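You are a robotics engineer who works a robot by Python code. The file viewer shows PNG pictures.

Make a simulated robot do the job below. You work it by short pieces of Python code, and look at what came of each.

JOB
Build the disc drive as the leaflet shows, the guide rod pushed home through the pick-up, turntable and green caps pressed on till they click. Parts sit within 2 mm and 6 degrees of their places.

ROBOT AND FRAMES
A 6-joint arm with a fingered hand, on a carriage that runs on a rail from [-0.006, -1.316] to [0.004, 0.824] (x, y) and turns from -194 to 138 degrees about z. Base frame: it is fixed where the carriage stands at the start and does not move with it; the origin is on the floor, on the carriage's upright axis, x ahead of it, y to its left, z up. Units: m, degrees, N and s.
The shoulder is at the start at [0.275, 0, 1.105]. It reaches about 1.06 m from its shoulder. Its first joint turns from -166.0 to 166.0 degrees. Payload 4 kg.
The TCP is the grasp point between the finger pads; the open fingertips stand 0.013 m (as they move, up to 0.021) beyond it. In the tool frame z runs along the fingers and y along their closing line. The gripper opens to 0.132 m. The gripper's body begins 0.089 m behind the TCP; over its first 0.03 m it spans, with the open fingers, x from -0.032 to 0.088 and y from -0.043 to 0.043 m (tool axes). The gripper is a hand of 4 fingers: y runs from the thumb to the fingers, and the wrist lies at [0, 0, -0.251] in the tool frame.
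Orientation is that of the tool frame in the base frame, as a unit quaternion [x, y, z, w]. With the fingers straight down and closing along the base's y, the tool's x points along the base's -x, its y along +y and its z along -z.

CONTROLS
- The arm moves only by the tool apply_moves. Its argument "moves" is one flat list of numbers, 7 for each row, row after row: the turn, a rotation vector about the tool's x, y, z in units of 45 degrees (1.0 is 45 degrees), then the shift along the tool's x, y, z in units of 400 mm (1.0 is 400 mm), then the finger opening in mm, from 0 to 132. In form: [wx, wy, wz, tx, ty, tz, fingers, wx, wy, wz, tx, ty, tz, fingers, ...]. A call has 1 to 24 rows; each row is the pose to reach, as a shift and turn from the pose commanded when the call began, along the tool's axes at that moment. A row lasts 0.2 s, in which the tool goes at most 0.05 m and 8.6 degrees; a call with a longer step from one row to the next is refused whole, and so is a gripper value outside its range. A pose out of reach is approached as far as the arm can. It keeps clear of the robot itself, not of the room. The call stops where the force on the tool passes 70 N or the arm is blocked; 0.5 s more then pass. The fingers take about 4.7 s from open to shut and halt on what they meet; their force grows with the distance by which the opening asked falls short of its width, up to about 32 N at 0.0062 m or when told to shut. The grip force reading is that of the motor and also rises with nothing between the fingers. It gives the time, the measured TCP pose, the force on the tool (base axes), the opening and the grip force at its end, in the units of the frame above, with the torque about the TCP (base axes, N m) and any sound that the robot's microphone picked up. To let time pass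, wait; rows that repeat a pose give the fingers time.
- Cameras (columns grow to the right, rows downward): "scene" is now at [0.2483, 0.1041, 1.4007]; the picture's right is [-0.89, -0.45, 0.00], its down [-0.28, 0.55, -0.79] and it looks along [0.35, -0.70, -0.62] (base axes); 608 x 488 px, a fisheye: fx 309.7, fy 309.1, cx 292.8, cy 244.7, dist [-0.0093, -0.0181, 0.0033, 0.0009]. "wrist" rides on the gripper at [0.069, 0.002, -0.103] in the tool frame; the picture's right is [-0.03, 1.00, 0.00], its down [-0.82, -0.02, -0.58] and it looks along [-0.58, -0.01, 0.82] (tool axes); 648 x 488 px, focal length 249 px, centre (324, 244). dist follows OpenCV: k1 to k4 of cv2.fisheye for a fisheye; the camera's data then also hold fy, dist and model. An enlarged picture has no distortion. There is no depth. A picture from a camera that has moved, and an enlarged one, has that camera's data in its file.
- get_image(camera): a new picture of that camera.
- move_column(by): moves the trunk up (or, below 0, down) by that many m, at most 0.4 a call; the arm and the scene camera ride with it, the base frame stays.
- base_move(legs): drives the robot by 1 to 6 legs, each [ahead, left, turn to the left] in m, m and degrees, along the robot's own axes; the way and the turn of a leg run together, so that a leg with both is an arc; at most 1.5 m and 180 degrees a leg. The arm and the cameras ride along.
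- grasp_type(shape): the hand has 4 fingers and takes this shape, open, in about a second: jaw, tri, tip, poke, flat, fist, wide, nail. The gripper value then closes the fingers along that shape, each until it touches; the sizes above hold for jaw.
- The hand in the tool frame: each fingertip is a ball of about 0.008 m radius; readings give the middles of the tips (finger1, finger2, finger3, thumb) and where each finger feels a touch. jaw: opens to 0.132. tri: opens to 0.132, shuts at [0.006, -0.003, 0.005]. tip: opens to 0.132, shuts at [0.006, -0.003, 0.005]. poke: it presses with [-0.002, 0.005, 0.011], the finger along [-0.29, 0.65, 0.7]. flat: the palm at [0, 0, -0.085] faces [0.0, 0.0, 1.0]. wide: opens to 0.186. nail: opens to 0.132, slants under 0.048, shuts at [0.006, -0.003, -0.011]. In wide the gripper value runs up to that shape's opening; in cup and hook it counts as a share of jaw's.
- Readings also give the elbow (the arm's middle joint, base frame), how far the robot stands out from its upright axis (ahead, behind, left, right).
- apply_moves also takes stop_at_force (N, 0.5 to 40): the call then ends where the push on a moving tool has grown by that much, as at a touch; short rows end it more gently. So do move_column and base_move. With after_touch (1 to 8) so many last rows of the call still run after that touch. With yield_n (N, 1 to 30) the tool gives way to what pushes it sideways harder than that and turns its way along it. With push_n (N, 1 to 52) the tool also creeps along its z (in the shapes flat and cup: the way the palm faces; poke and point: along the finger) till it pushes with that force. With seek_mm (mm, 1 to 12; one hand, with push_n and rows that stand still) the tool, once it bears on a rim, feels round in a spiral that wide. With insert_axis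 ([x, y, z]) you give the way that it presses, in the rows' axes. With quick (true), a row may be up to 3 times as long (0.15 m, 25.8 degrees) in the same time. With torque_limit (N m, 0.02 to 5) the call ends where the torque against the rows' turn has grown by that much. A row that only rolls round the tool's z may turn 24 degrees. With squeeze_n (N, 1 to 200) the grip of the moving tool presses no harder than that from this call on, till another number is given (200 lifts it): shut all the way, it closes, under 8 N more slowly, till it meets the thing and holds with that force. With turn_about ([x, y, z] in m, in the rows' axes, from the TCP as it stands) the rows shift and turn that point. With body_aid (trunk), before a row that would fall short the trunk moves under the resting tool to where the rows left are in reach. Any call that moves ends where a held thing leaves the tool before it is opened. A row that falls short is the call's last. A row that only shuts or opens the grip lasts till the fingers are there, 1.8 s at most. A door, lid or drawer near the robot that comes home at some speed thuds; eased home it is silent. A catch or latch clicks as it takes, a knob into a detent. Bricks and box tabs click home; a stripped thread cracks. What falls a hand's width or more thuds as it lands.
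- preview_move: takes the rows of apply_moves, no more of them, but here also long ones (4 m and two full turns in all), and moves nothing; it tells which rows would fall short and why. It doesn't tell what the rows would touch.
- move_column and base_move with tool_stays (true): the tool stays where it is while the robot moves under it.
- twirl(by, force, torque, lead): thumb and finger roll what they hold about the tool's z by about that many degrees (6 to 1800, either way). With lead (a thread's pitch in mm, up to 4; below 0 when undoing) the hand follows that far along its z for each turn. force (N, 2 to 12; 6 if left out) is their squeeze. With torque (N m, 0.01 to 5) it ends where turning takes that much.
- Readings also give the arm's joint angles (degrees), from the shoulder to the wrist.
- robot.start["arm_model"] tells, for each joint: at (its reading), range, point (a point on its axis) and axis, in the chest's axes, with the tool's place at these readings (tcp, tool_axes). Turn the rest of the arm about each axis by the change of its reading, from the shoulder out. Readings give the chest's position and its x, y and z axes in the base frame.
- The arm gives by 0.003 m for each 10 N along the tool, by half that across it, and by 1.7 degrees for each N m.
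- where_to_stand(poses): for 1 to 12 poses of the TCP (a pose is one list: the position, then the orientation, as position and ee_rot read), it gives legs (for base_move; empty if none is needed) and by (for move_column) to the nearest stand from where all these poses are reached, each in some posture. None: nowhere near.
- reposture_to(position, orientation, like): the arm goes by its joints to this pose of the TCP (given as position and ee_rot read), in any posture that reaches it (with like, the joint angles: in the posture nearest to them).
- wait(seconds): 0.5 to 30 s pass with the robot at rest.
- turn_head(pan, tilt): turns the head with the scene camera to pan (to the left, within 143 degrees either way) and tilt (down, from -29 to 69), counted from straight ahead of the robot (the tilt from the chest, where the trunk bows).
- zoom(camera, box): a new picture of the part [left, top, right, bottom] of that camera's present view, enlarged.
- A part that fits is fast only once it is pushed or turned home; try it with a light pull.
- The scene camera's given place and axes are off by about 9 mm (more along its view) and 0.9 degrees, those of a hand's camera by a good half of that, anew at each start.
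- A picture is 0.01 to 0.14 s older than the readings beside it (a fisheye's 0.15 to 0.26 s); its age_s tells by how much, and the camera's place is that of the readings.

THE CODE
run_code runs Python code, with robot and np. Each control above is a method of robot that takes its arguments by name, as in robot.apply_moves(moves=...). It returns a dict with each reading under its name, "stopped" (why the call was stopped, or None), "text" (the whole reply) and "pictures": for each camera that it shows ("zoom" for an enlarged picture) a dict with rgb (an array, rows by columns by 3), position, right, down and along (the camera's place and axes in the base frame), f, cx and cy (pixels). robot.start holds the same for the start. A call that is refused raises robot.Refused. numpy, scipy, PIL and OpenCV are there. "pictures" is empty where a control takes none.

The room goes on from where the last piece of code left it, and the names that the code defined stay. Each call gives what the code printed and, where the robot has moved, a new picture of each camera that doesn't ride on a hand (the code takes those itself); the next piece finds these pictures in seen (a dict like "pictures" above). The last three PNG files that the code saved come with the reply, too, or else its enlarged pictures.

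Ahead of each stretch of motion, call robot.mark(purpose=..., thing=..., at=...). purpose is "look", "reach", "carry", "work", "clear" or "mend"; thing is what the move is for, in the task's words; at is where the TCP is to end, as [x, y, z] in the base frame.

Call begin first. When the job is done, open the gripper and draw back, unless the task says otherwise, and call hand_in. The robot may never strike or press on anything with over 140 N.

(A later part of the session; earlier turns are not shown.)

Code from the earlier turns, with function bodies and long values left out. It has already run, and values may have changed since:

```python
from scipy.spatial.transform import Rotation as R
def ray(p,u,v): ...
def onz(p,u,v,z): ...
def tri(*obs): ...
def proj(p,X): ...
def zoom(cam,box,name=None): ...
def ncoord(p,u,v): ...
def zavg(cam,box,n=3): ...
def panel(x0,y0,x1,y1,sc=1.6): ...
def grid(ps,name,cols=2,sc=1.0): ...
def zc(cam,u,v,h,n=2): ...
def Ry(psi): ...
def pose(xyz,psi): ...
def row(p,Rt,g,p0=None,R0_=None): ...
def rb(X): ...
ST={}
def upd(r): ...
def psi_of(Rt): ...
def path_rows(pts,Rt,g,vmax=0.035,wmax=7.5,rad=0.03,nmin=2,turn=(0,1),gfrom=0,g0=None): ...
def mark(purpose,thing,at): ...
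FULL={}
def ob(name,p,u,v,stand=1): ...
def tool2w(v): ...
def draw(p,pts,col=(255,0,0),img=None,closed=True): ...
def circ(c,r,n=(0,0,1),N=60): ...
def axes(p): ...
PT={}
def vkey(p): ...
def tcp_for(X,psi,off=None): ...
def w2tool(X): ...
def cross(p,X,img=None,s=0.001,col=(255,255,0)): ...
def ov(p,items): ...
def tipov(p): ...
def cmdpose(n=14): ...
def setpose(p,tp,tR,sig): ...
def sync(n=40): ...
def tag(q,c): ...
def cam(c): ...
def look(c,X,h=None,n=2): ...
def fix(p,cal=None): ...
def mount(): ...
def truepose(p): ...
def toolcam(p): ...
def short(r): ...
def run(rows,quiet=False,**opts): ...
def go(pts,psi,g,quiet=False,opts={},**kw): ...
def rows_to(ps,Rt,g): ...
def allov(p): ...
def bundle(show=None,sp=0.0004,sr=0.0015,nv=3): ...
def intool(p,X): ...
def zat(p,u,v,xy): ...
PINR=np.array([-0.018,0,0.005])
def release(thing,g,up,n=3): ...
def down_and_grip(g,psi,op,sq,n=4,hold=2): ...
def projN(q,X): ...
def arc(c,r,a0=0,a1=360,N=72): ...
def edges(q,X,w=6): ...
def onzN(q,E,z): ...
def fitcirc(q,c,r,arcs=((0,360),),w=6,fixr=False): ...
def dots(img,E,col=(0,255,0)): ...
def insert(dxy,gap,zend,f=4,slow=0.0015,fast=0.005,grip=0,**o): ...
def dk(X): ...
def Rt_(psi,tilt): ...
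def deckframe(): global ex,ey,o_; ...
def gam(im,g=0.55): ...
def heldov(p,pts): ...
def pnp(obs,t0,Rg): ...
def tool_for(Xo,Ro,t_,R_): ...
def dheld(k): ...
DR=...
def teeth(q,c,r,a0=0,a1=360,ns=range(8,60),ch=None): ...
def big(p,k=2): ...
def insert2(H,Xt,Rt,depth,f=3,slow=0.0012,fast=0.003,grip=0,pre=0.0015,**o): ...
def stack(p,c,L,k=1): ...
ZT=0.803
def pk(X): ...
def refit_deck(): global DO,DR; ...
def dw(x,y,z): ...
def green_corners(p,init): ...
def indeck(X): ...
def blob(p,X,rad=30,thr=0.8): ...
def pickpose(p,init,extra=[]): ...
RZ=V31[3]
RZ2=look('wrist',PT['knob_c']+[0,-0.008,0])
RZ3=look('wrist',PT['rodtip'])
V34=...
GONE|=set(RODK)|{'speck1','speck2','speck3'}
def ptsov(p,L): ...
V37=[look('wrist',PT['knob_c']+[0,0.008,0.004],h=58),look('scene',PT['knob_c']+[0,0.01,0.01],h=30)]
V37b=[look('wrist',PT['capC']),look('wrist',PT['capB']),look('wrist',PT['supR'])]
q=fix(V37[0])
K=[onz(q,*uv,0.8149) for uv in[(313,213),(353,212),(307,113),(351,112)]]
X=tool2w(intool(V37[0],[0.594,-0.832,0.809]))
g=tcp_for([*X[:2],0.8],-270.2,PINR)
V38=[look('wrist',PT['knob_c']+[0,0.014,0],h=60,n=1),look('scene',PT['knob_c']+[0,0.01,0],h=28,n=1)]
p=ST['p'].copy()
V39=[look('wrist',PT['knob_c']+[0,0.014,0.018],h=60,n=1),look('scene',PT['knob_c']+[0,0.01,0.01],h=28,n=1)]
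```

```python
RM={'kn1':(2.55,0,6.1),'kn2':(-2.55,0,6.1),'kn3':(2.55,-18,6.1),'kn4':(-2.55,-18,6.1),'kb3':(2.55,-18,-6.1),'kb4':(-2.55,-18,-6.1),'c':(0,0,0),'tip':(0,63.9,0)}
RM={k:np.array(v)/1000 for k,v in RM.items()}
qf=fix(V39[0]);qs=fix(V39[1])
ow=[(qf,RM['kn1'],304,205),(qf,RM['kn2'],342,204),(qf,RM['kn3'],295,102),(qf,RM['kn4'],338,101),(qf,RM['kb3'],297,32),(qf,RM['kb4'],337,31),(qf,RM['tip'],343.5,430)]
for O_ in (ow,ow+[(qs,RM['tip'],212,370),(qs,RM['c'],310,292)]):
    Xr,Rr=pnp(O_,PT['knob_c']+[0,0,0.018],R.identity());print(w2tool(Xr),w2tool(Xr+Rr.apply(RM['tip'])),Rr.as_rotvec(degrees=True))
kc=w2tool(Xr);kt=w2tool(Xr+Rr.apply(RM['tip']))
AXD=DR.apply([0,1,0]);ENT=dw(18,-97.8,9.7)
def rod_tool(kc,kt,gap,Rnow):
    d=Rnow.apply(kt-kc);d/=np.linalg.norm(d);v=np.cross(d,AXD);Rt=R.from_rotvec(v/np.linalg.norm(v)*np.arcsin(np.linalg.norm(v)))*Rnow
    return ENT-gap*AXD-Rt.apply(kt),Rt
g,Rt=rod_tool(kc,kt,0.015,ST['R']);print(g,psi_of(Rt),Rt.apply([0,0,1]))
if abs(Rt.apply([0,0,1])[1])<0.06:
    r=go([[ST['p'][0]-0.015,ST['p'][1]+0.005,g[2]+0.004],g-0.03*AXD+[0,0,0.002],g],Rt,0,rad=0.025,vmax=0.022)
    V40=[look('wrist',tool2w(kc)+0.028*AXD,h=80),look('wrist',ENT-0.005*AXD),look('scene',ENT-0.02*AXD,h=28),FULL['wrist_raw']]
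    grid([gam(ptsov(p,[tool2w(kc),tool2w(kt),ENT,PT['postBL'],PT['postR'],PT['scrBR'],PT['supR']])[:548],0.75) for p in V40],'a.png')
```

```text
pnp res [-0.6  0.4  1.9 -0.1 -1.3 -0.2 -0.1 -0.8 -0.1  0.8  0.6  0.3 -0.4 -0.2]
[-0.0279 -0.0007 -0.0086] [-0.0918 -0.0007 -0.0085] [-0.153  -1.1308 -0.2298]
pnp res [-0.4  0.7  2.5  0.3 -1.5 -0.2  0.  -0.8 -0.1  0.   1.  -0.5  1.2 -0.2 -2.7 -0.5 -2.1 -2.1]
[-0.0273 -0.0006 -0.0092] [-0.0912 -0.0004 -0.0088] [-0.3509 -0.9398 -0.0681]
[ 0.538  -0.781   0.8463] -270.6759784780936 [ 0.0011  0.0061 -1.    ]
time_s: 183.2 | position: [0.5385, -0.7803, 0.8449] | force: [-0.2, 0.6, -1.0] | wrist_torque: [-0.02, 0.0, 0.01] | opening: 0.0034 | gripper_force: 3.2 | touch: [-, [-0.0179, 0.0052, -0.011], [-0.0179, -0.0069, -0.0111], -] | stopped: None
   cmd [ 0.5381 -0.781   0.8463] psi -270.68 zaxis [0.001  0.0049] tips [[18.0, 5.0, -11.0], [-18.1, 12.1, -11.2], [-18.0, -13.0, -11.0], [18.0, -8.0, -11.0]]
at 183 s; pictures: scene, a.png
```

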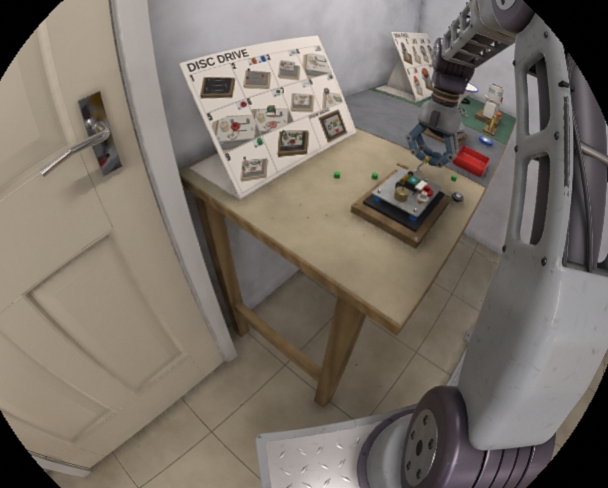

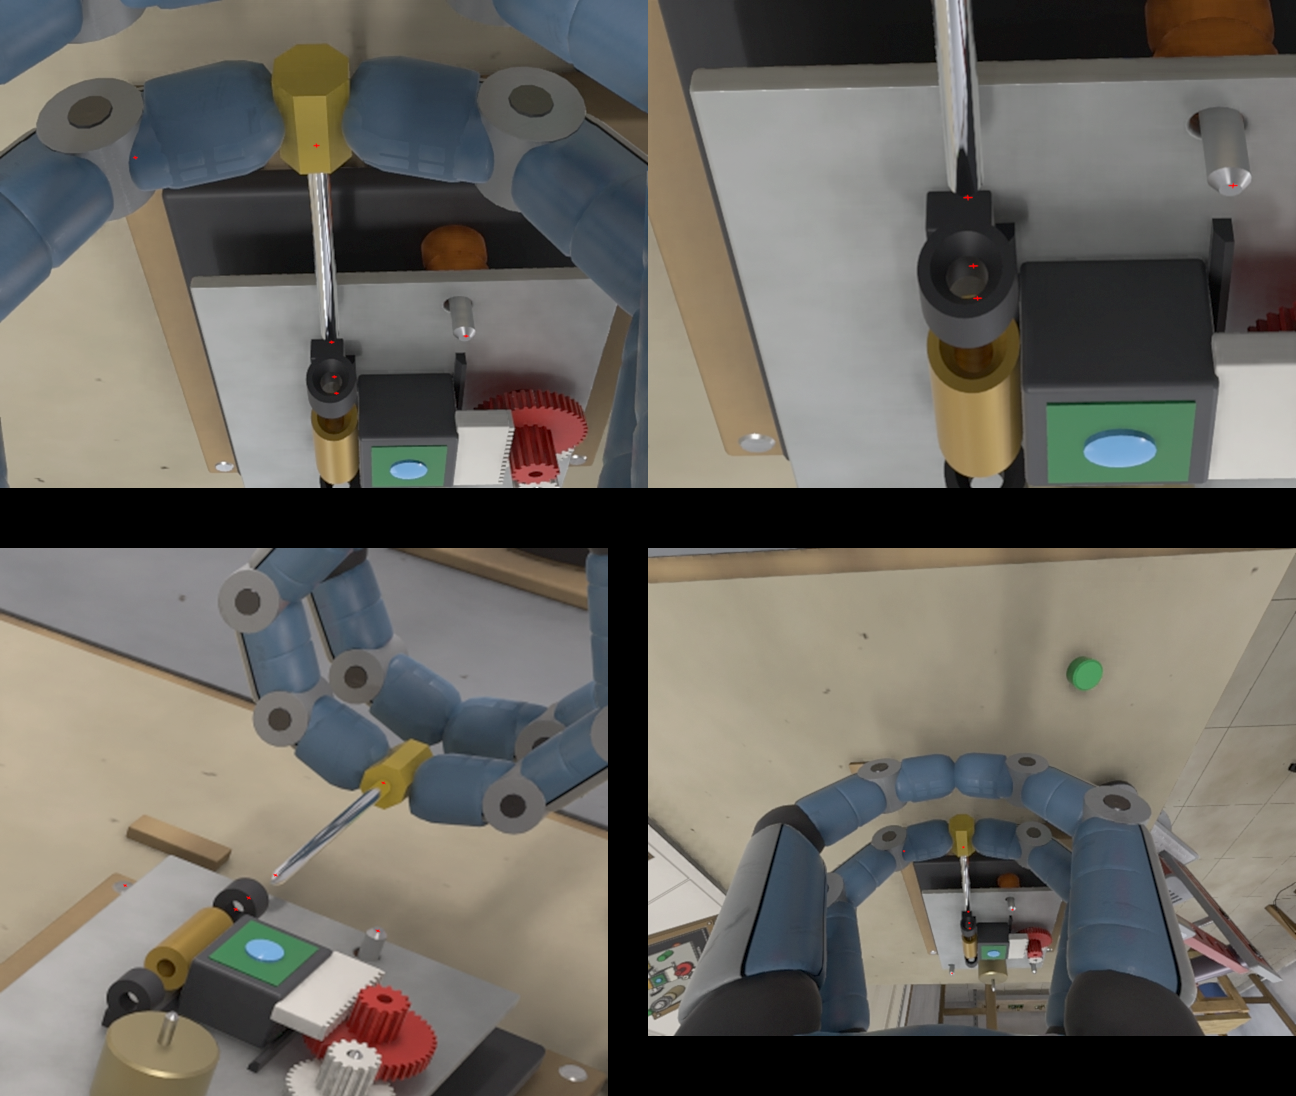

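```python
V40b=[look('wrist',PT['capC']),look('wrist',PT['speck6']+[0.012,0.01,0]),look('wrist',PT['spindle']+[0.02,0,0])]
ob('postR',V40[1],582,189);ob('scrBL',V40[1],108.5,444)
c,r_,e,E=fitcirc(fix(V40b[0]),PT['capC'],0.006,w=8);print(c,r_,e,PT['capC'])
grid([dots(gam(allov(V40b[0])),E),allov(V40b[1]),gam(allov(V40b[2])),gam(big(V40[1],2)['rgb'][300:788,320:968],0.5),gam(ptsov(big(V40[2],3),[tool2w(kc),tool2w(kt),PT['postR']])[620:1108,620:1268],0.8)],'a.png',3)
```

```text
[ 0.4746 -0.8265  0.8149] 0.0062500845649432904 6.0240611655695744e-05 [ 0.4746 -0.8255  0.8149]
at 183 s; pictures: a.png
```

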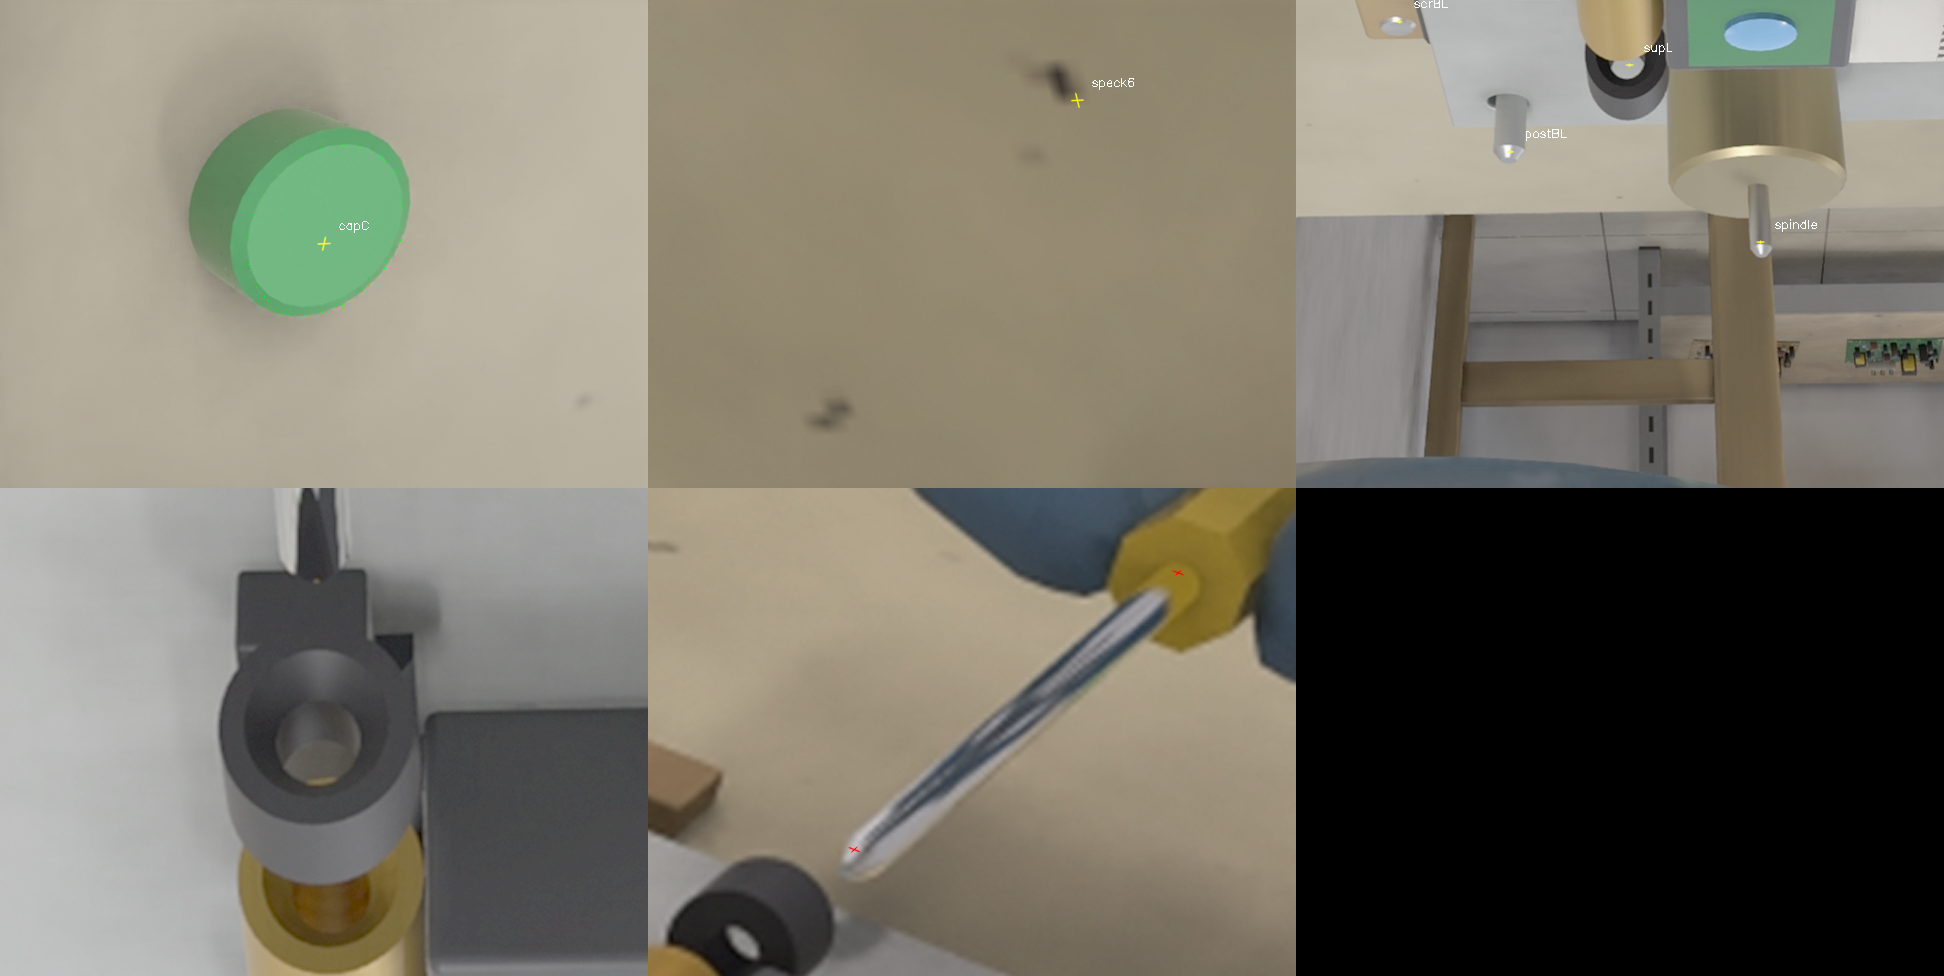

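```python
ob('capC',V40b[0],328,226);ob('speck6',V40b[1],411,82);ob('speck8',V40b[1],181,414);ob('postBL',V40b[2],213,160);ob('spindle',V40b[2],466,255)
bundle(['capC'],nv=1);refit_deck()
def onplane(q,u,v,X0,n): o,d=ray(q,u,v);return o+d*((X0-o)@n)/(d@n)
q1=fix(V40[1]);q0=fix(V40[0]);qs=fix(V40[2])
print('entry',indeck(onplane(q1,318,268,dw(18,-97.8,9.7),AXD)),'sleeve',indeck(onplane(q1,325.5,349,dw(18,-79.1,9.7),AXD)))
print('scene: supR',indeck(onplane(qs,236,358,dw(18,-90.8,9.7),AXD)),'sleeve',indeck(onplane(qs,165.5,420,dw(18,-55.1,9.7),AXD)),'supL',indeck(onplane(qs,129,454,dw(18,-35.8,9.7),AXD)))
ow=[(q0,RM['kn1'],303,173),(q0,RM['kn2'],331.5,172),(q0,RM['kn3'],296,97),(q0,RM['kn4'],328,96),(q0,RM['kb3'],297,44.5),(q0,RM['kb4'],327,44),(q1,RM['tip'],317.5,197)]
Xr,Rr=pnp(ow+[(qs,RM['tip'],272.3,333.3),(qs,RM['c'],383,239.3)],tool2w(kc),R.identity())
print(indeck(Xr),indeck(Xr+Rr.apply(RM['tip'])),indeck(tri((q1,317.5,197),(qs,272.3,333.3))[0]))
```

```text
rms 0.69 wrist [-0.0016 -0.0005  0.0049  0.0046 -0.0047  0.001 ] tips rms 4.5 mount [ 0.0721  0.0067 -0.0995]
  outlier pinR0 wrist None [-0.1854  3.458 ]
capC [ 0.4746 -0.8257  0.8147]
view 183.2 tcp true-cmd mm [-0.37  1.25 -1.28] deg [-0.02  0.03 -0.08]
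deck [ 0.5225 -0.577   0.846 ] -0.4173170607753282 [-0.1  0.   0.1 -0.2  0.1 -0.1  0.1  0.1 -0.3  0.   0.1 -0.3 -0.2  0.1  0.6  0.3 -0.4 -0.1]
entry [ 18.43 -97.8    9.15] sleeve [ 18.33 -79.1    9.75]
scene: supR [ 18.13 -90.8   10.45] sleeve [ 18.44 -55.1    9.17] supL [ 17.87 -35.8    9.15]
pnp res [-1.1  1.7  1.2  1.4 -0.9 -0.2  0.7 -0.6 -0.4 -0.5  0.5 -1.3 -0.  -0.3  0.1 -0.2 -0.4  0.8]
[  17.26 -175.73    8.66] [  17.87 -111.83    8.26] [  17.86 -111.75    8.24]
at 183 s; pictures: none, as the robot has not moved
```

```python
def rod_feed(Xr,Rr,ys,ax=(18.2,9.5),**o):
    """Xr,Rr: measured rod pose; ys: deck y of the tip for each row"""
    d=Rr.apply([0,1,0]);v=np.cross(d,DR.apply([0,1,0]));dR=R.from_rotvec(v)
    tipnow=Xr+Rr.apply(RM['tip']);Rt=dR*ST['R']
    ps=[dw(ax[0],y,ax[1])+dR.apply(ST['p']-tipnow) for y in ys]
    return run(rows_to(ps,Rt,0),**o)
mark('work','guide rod',ST['p']+[0.001,0.078,0.001])
r=rod_feed(Xr,Rr,[-109,-104.5,-100.5,-97.5,-95,-92.5,-90,-87,-84.5,-83],stop_at_force=4)
def rodviews():
    return [look('wrist',tool2w(kc)+0.012*AXD,h=56),look('wrist',dw(8,-68,10),h=46),look('scene',ENT+0.01*AXD,h=28),look('wrist',PT['spindle']+[0.02,0,0]),look('wrist',PT['capC'])]
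V41=rodviews()
grid([gam(ptsov(p,[PT[k] for k in('postBL','postR','spindle','capC')])[:488],0.7) for p in V41],'a.png',3)
```

```text
time_s: 185.6 | position: [0.54, -0.752, 0.848] | force: [0.5, 0.1, 0.0] | wrist_torque: [-0.03, 0.01, -0.02] | opening: 0.0034 | gripper_force: 3.2 | touch: [-, [-0.0182, 0.0044, -0.0101], [-0.017, -0.0069, -0.0105], -] | stopped: None
   cmd [ 0.5395 -0.752   0.8471] psi -270.15 zaxis [0.0021 0.0123] tips [[18.0, 5.1, -10.9], [-18.1, 11.9, -10.9], [-18.0, -13.1, -10.9], [17.9, -8.1, -10.9]]
at 186 s; pictures: scene, a.png
```

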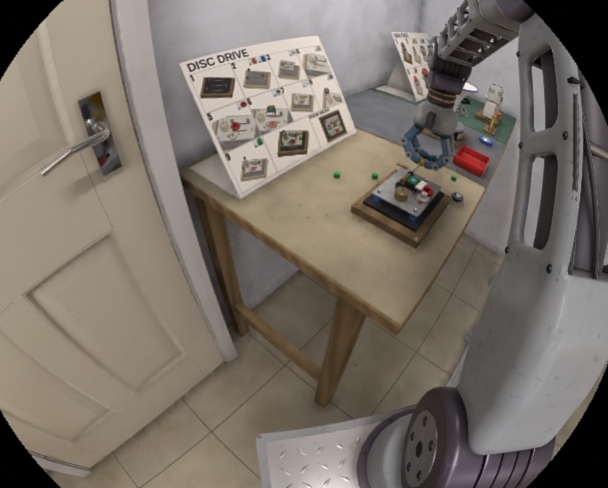

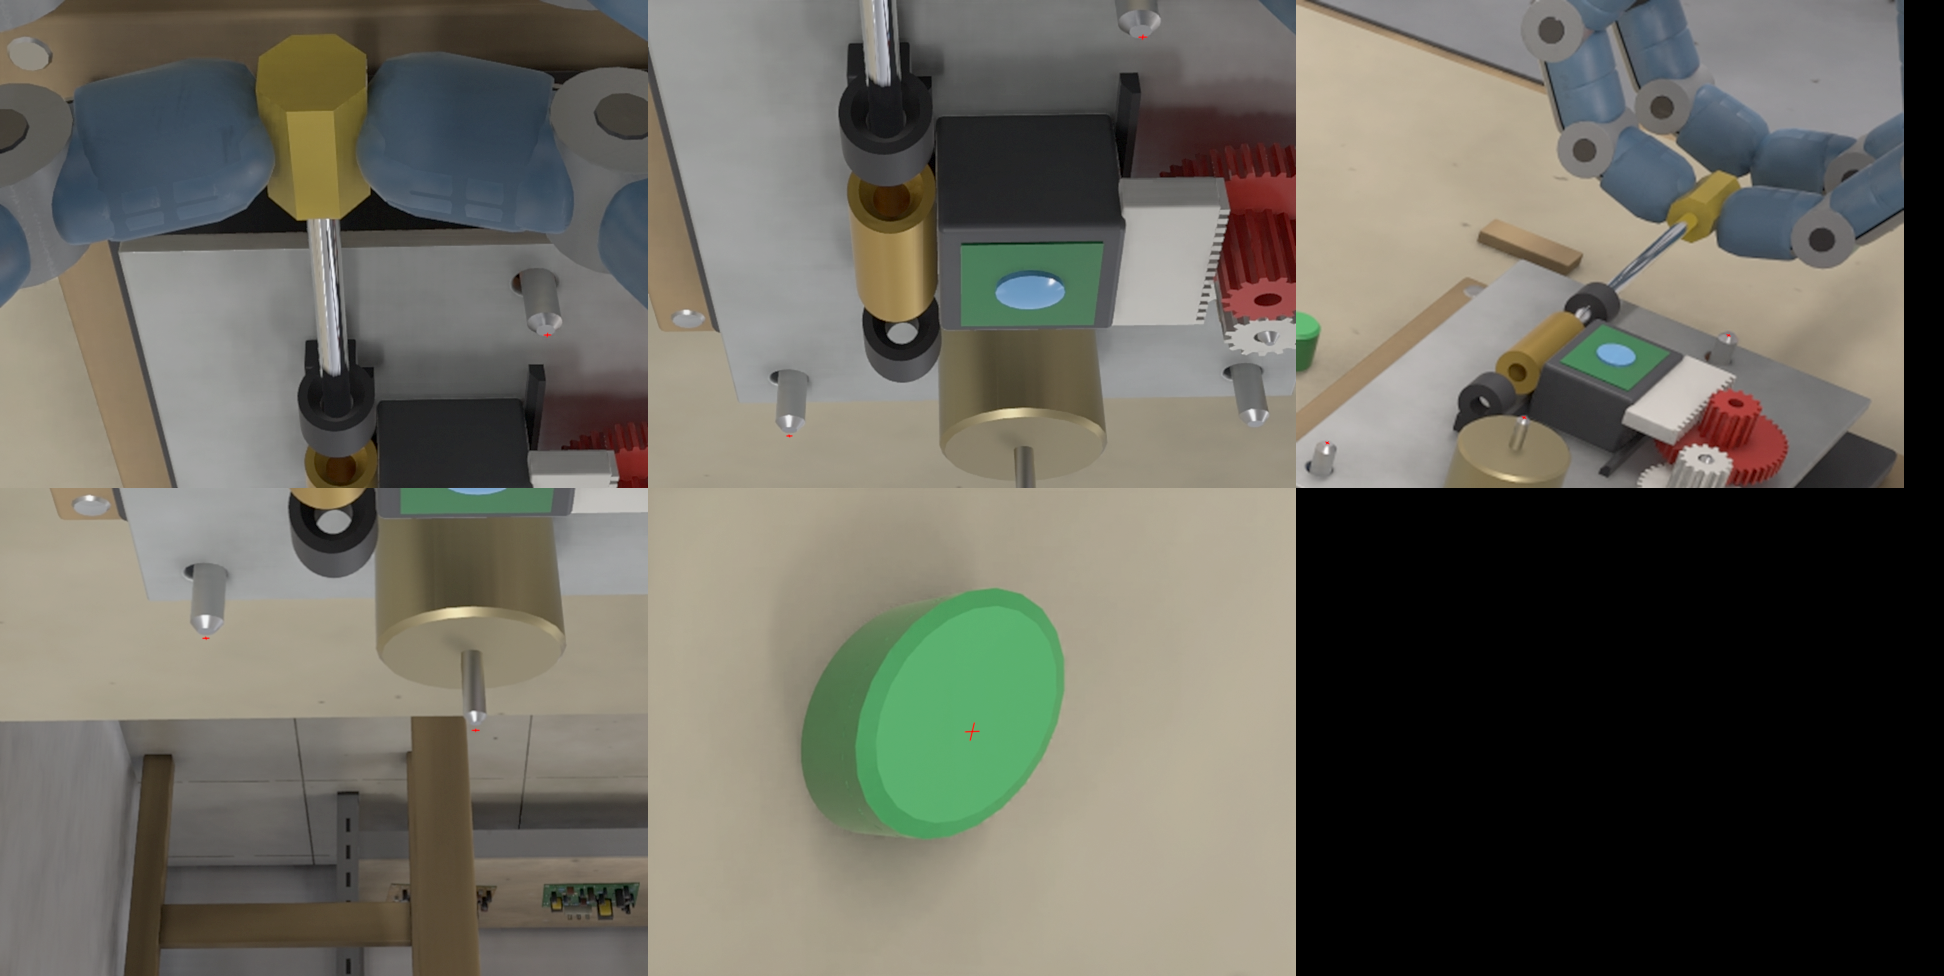

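```python
ob('postR',V41[1],492.5,31);ob('scrBL',V41[1],40,319.5);ob('postBL',V41[3],207,144);ob('spindle',V41[3],477,236);ob('capC',V41[4],318,226);ob('postFL',V41[1],607,424);ob('scrBR',V41[0],29,54)
bundle([],nv=1)
q0=fix(V41[0]);qs=fix(V41[2])
ow=[(q0,RM['kn1'],297,219.5),(q0,RM['kn2'],339,218),(q0,RM['kn3'],288,111),(q0,RM['kn4'],333.5,109.5),(q0,RM['kb3'],290,35.5),(q0,RM['kb4'],333,34.5)]
Xr2,Rr2=pnp(ow+[(qs,RM['c'],393,221.5),(fix(V41[1]),[0,0.049,0],237.5,113)],tool2w(kc),R.identity())
print(indeck(Xr2),indeck(Xr2+Rr2.apply(RM['tip'])))
kc2=intool(V40[0],Xr);kt2=intool(V40[0],Xr+Rr.apply(RM['tip']));tp,tR=truepose(V41[0]);print('rigid',indeck(tp+tR.apply(kc2)),indeck(tp+tR.apply(kt2)))
```

```text
rms 0.69 wrist [-0.0017 -0.0005  0.005   0.0046 -0.0047  0.0011] tips rms 4.4 mount [ 0.0721  0.0067 -0.0994]
  outlier pinR0 wrist None [-0.1472  3.4332]
view 185.6 tcp true-cmd mm [-0.31  0.59  0.32] deg [ 0.1   0.04 -0.13]
pnp res [-0.1  0.7  1.8  0.7 -1.8  0.9  0.8  0.7 -0.4 -1.4  0.9 -2.  -2.   0.1 -0.2  0.2]
[  18.52 -147.79   11.19] [ 18.39 -83.91   9.83]
rigid [  18.26 -147.36   11.24] [ 18.36 -83.46  11.46]
at 186 s; pictures: none, as the robot has not moved
```

```python
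AXD=DR.apply([0,1,0])
p=ST['p'].copy()
ds=[1.5,3.5,6,8.5,11,14,18,22,26,30,34,38,41,43,45]
zc_=[0.7,1.4]+[1.5]*13
r=run(rows_to([p+AXD*d/1000-[0.0001,0,z/1000] for d,z in zip(ds,zc_)],ST['R'],0),stop_at_force=4)
V42=[look('wrist',tool2w(kc)+0.004*AXD,h=62),look('wrist',dw(4,-62,10),h=58),look('scene',ENT+0.01*AXD,h=28)]
grid([gam(ptsov(p,[PT[k] for k in('postBL','postR','spindle','postFL')]+[dw(0.3,-67.1,16.9)])[:488],0.7) for p in V42],'a.png',3)
```

```text
time_s: 189.1 | position: [0.5401, -0.7073, 0.8453] | force: [-0.7, -0.2, 0.7] | wrist_torque: [0.01, 0.03, 0.01] | opening: 0.0032 | gripper_force: 2.9 | touch: [-, [-0.0187, 0.0095, -0.0098], [-0.0175, -0.0065, -0.0103], -] | stopped: None
   cmd [ 0.5397 -0.7071  0.8453] psi -270.27 zaxis [0.001 0.012] tips [[17.8, 4.9, -11.1], [-18.1, 12.0, -11.0], [-18.2, -13.1, -11.1], [17.9, -8.1, -11.1]]
at 189 s; pictures: scene, a.png
```

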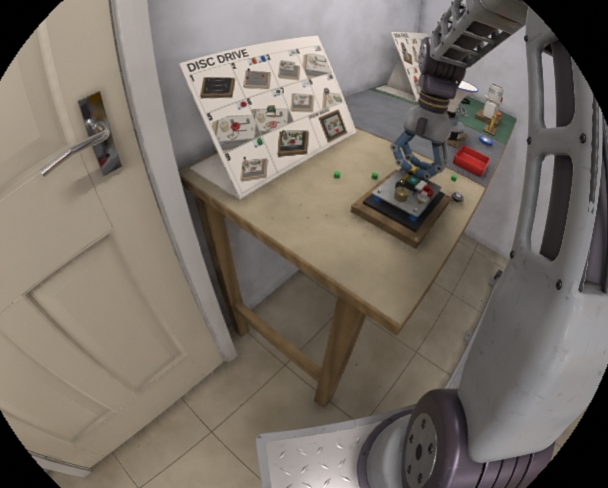

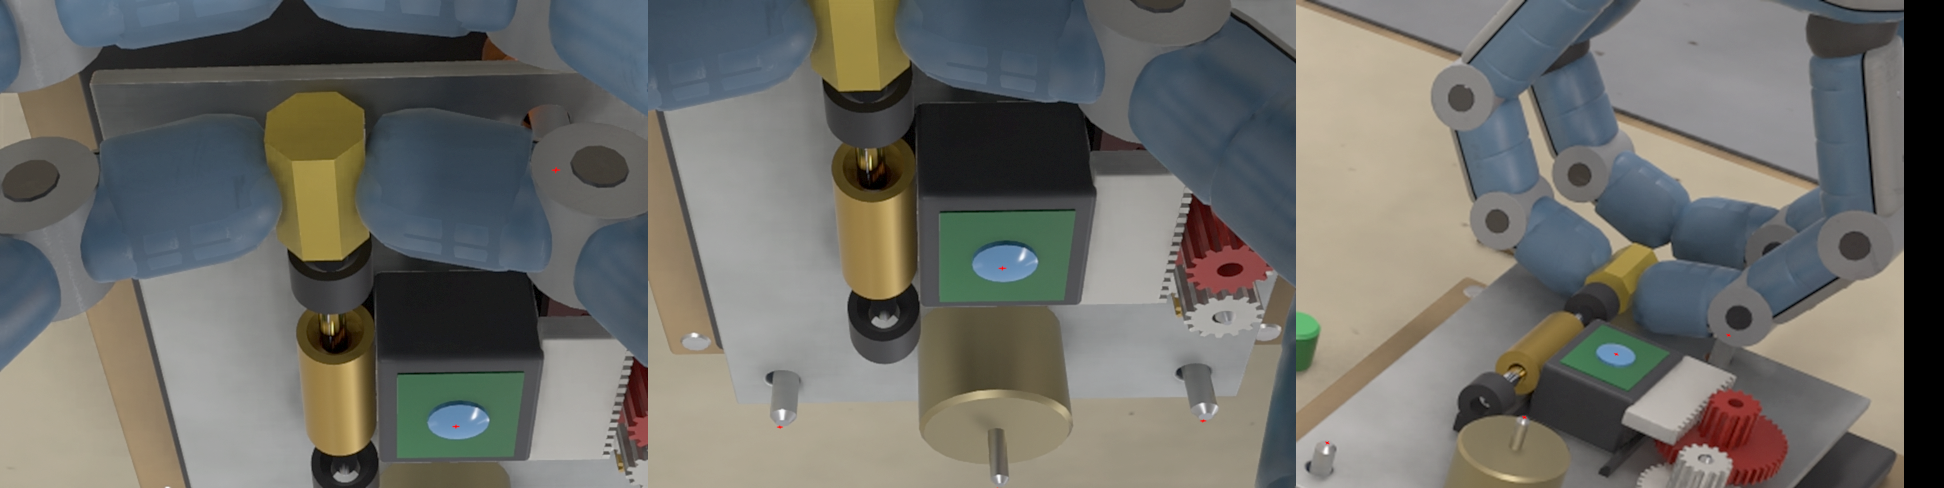

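```python
p=ST['p'].copy()
ds=[0.8,2,3.2,4.2,5,5.7,6.4,7.1,7.8,8.5,9.2]
r=run(rows_to([p+AXD*d/1000-[0,0,0.0003] for d in ds],ST['R'],0),stop_at_force=12,squeeze_n=20)
print((ST['p']-p)*1000)
V43=[look('wrist',tool2w(kc)+0.004*AXD,h=62),look('wrist',dw(4,-62,10),h=58),look('scene',ENT+0.01*AXD,h=28)]
grid([gam(ptsov(p,[PT[k] for k in('postBL','postR','spindle','postFL')]+[dw(0.3,-67.1,16.9)])[:488],0.7) for p in V43],'a.png',3)
```

```text
time_s: 191.5 | position: [0.54, -0.698, 0.8447] | force: [0.3, -1.8, -0.5] | wrist_torque: [-0.01, -0.02, 0.0] | opening: 0.0029 | gripper_force: 3.0 | touch: [-, [-0.0184, 0.0056, -0.0112], [-0.0184, -0.0075, -0.0107], -] | stopped: None
   cmd [ 0.5398 -0.6979  0.8451] psi -270.18 zaxis [0.0002 0.0117] tips [[17.9, 5.1, -11.0], [-18.1, 12.1, -11.0], [-18.0, -12.1, -11.1], [18.0, -7.9, -11.0]]
[ 0.1058  9.2302 -0.2328]
at 192 s; pictures: scene, a.png
```

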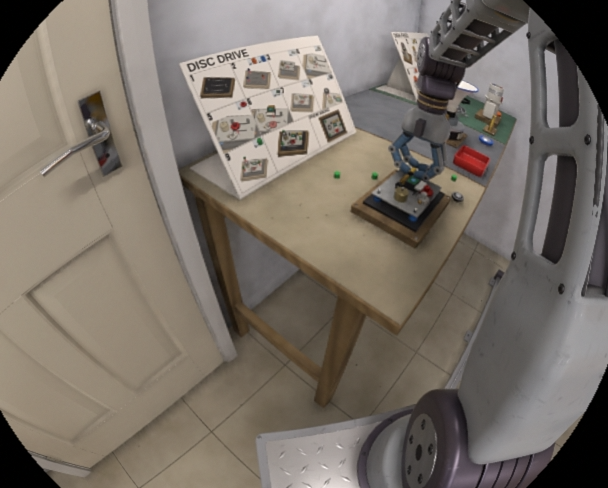

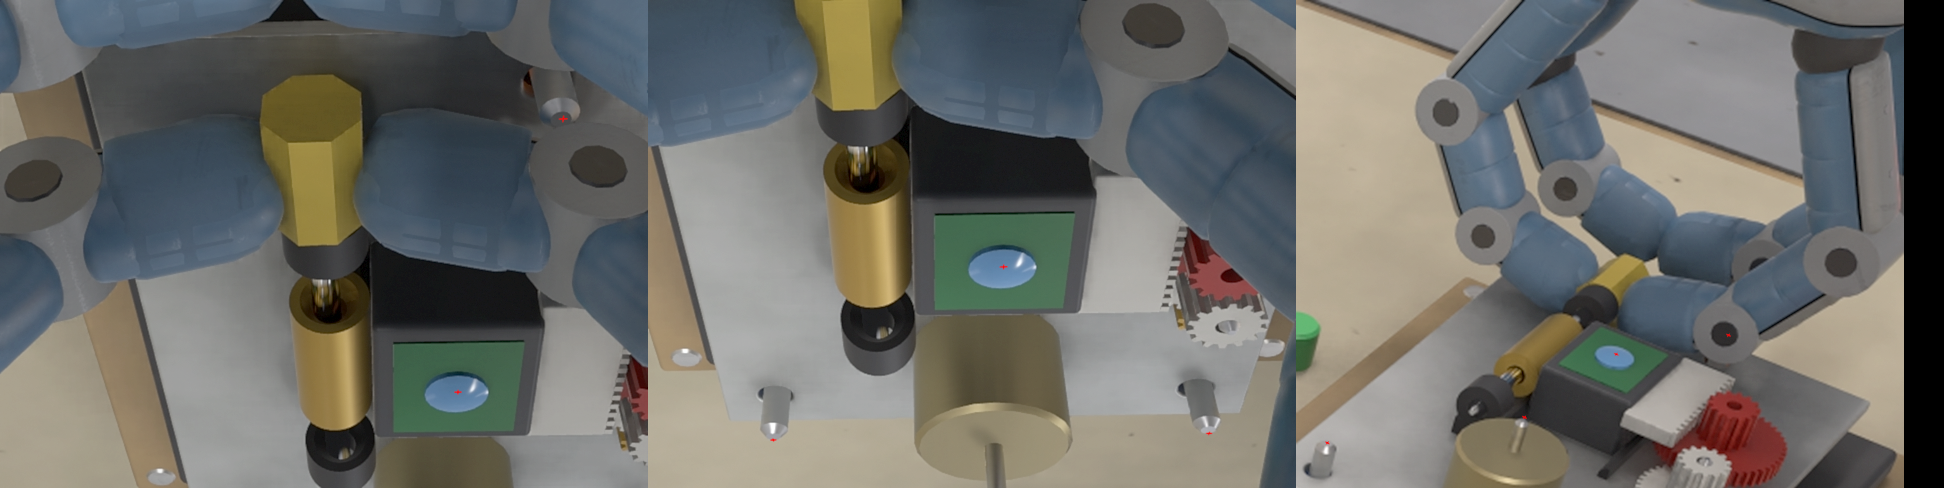

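```python
print(ST['r']['text'])
Z=look('scene',ENT+0.03*AXD,h=28,n=4);qb=big(fix(Z),4);img=gam(qb['rgb'],0.55)
Zw=look('wrist',ENT,n=4);img2=gam(big(Zw,2)['rgb'],0.55)
grid([img[750:1600,700:1750],img2[50:900,250:1050]],'a.png')
```

```text
time_s: 191.5
position: [0.54, -0.698, 0.8447]
ee_rot: [-0.706, 0.709, 0.005, 0.005]
force: [0.3, -1.8, -0.5]
wrist_torque: [-0.01, -0.02, 0.0]
opening: 0.0029
gripper_force: 3.0
shape: nail
fingertips: [[0.0178, 0.0054, -0.0111], [-0.0189, 0.0121, -0.0115], [-0.0182, -0.0139, -0.0115], [0.0173, -0.0078, -0.0101]]
touch: [-, [-0.0184, 0.0056, -0.0112], [-0.0184, -0.0075, -0.0107], -]
joint angles: [17.5, 22.6, 0.0, 101.1, 0.6, 56.9, 123.0]
elbow: [0.3559, -0.4216, 1.2682]
joints allow a turn about the tool's z of: [50.0, -290.0]
trunk travel left (down, up): [-0.21, 0.418]
robot x, y, heading: [-0.0032, -0.0511, -39.3]
stands out: [1.045, 0.799, 0.938, 1.242]
chest position: [0.248, -0.2538, 0.8949]
chest axes: [[0.7726, -0.6349, 0.0], [0.6349, 0.7726, 0.0], [0.0, -0.0001, 1.0]]
head pan, tilt: [-8.1, 46.0]
at 192 s; pictures: none, as the robot has not moved
```

```python
grid([img[750:1600,700:1750],img2[50:900,250:1050]],'b.png',2,0.75)
```

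```text
at 192 s; pictures: b.png
```

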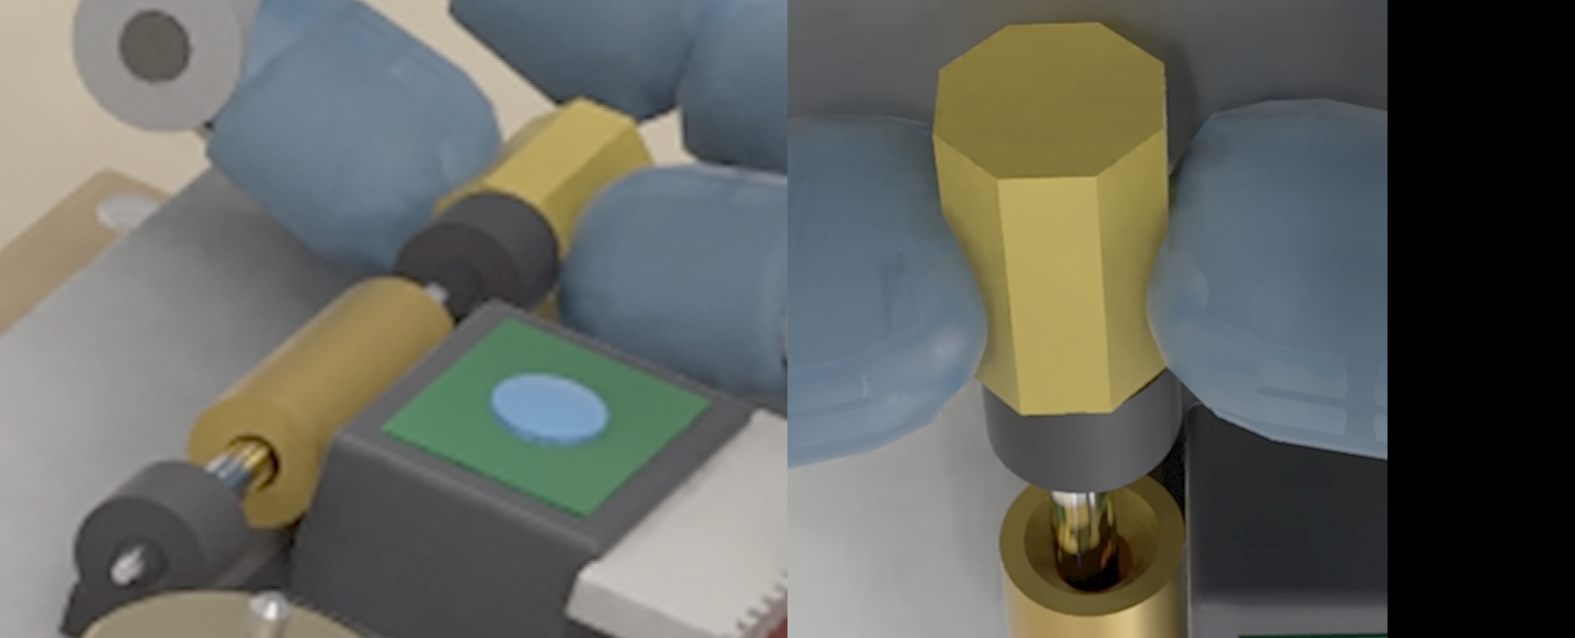

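```python
q=toolcam(Zw);k_=onz(q,310,301,-0.0092-0.0061);print('ring far edge if no gap',projN(q,circ(k_+[-0.0071,0,0.0061],0.0058,[1,0,0]))[:,1].max(),'seen 353; px per mm',(proj(q,k_-[0.001,0,0])-proj(q,k_))[1])
print('knob face in tool',k_)
p=ST['p'].copy();up=np.array([0,0,0.0017])
back=(k_[0]+0.018+0.018)+0.0085+0.003;print(back)
mark('work','guide rod',p-AXD*(back-0.005)+up)
r=run(rows_to([p,p+up-AXD*0.002,p+up-AXD*back*0.55,p+up-AXD*back,p+up-AXD*back],ST['R'],[16,16,16,16,0]),squeeze_n=20)
p=ST['p'].copy()
r=run(rows_to([p+AXD*d/1000 for d in(1.5,3,4.2,5.2,6.2,7.2,8.2,9.2,10.2)],ST['R'],0),stop_at_force=12)
print((ST['p']-p)*1000)
V44=[look('wrist',ENT-0.005*AXD,h=56),look('wrist',dw(4,-62,10),h=58),look('scene',ENT+0.01*AXD,h=28)]
grid([gam(p['rgb'][:488],0.7) for p in V44],'c.png',3)
```

```text
ring far edge if no gap 353.9126843146565 seen 353; px per mm 8.069568938049429
knob face in tool [-0.0245 -0.0009 -0.0153]
0.0230371790454454
time_s: 195.3 | position: [0.5387, -0.7223, 0.8472] | force: [0.0, -0.3, 0.0] | wrist_torque: [0.0, -0.02, 0.0] | opening: 0.0002 | gripper_force: 2.8 | stopped: None
   cmd [ 0.5396 -0.7209  0.8467] psi -270.26 zaxis [-0.      0.0125] tips [[17.8, 5.1, -11.2], [-18.1, 6.1, -11.2], [-18.2, -5.9, -11.1], [17.9, -6.9, -11.3]]
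time_s: 197.7 | position: [0.54, -0.7157, 0.8471] | force: [0.5, -4.2, -0.5] | wrist_torque: [0.03, 0.0, 0.03] | opening: 0.0002 | gripper_force: 2.9 | touch: [-, [-0.0221, 0.0033, -0.0101], [-0.0212, -0.0032, -0.0108], -] | stopped in row 9: the force on the tool changed by as much as was asked; the commanded pose now lies on the row's line, as far along as the tool got | stopped: stopped in row 9: the force on the tool changed by as much as was asked; the commanded pose now lies on the row's line, as far along as the tool got
   cmd [ 0.5396 -0.715   0.8467] psi -270.18 zaxis [0.0007 0.0124] tips [[18.0, 5.1, -11.2], [-17.9, 7.0, -11.0], [-18.1, -6.1, -11.1], [18.0, -8.0, -11.0]]
[-0.0288  5.9264  0.0622]
at 198 s; pictures: scene, c.png
```

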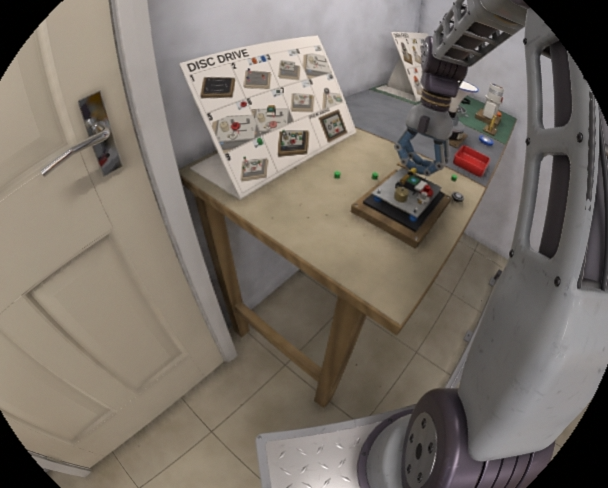

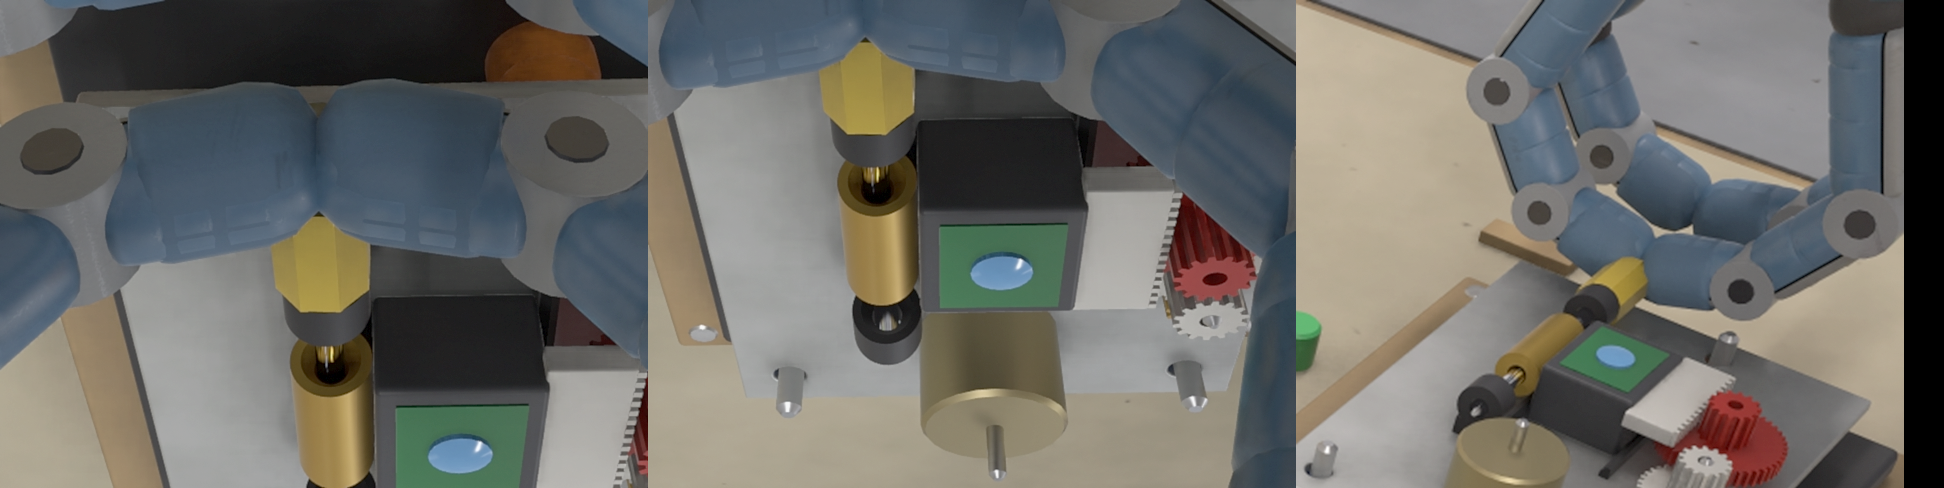

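```python
p=ST['p'].copy()
e_=p-AXD*0.016+[0,0,0.02]
mark('clear','guide rod',e_)
r=run(rows_to([p-AXD*0.003,p-AXD*0.008+[0,0,0.003],p-AXD*0.013+[0,0,0.012],e_],ST['R'],[0,0,10,16]))
V45=[look('wrist',ENT-0.005*AXD),look('wrist',dw(4,-62,10),h=58),look('scene',ENT+0.01*AXD,h=28),look('scene',PT['turn'],h=28)]
print(PT['turn'])
L=[(PT['turn'][2],0.005),(ZT+0.0115,0.015),(ZT+0.007,0.015),(ZT,0.008)]
grid([gam(p['rgb'][:488],0.7) for p in V45[:3]]+[stack(V45[3],PT['turn'],L,3)[700:1188,600:1248]],'a.png',2)
```

```text
time_s: 198.9 | position: [0.5402, -0.731, 0.8668] | force: [0.4, 0.1, 0.1] | wrist_torque: [0.0, 0.0, -0.04] | opening: 0.0153 | gripper_force: 0.0 | stopped: None
   cmd [ 0.5393 -0.7311  0.8669] psi -270.12 zaxis [0.0004 0.0123] tips [[17.9, 16.9, -10.9], [-18.1, 16.8, -10.9], [-18.1, -17.1, -10.9], [17.9, -17.0, -10.9]]
[ 0.44   -0.747   0.8191]
at 199 s; pictures: scene, a.png
```

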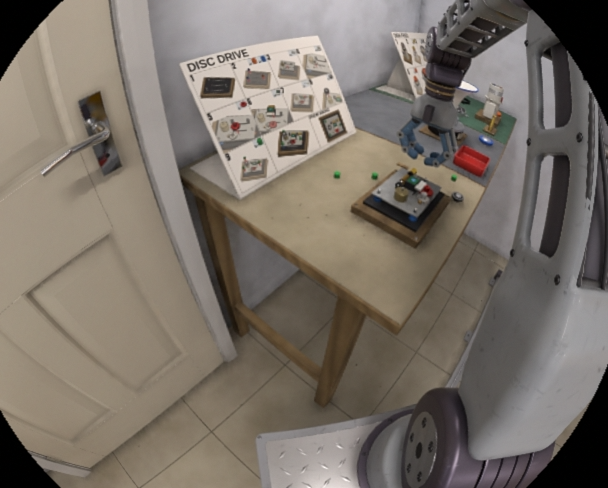

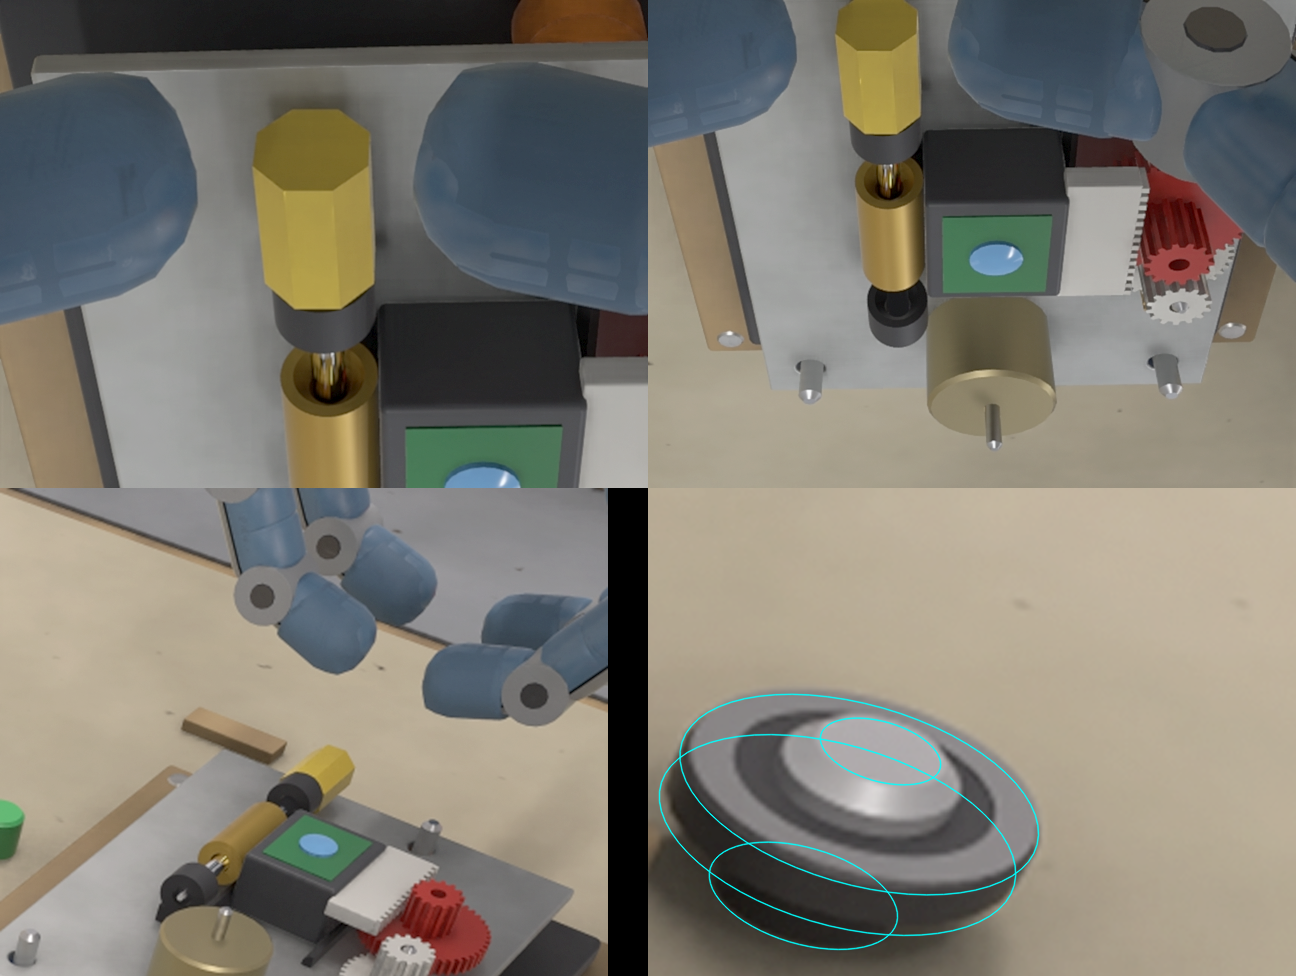

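```python
for k,u_,v_ in[('spindle2',347,446),('postBL',162,400),('postFL',525,395),('scrBL',82,340),('scrFL',584,331)]: ob(k,V45[1],u_,v_)
ob('spindle2',V45[2],226,422)
GONE|={'spindle','pinW','pinR','pinion','supL','supR'}
NF=np.array([0.018,0,-0.011]);NR=np.array([-0.018,0,-0.011]);ZT=0.8027
g=tcp_for([*PT['turn'][:2],ZT+0.0098],-155,NF)
mark('reach','turntable',g)
r=go([[0.49,-0.76,0.876],[g[0],g[1],0.866],g+[0,0,0.022]],-155,38,rad=0.035,turn=(0,0.88),wmax=8.3)
V46=[look('wrist',PT['turn']-[0,0,0.004],h=48),look('wrist',PT['scrFR']),look('wrist',PT['capC']),look('scene',PT['turn'],h=30)]
grid([allov(p)[:488] for p in V46],'a.png')
```

```text
time_s: 203.8 | position: [0.4239, -0.7545, 0.8231] | force: [0.3, 0.1, 0.3] | wrist_torque: [0.0, -0.01, -0.02] | opening: 0.035 | gripper_force: 0.0 | stopped: None
   cmd [ 0.4238 -0.7543  0.8232] psi -154.99 zaxis [0.0006 0.0006] tips [[18.0, 27.0, -10.2], [-18.1, 27.0, -11.2], [-18.0, -27.1, -11.2], [18.1, -26.9, -11.1]]
at 204 s; pictures: scene, a.png
```

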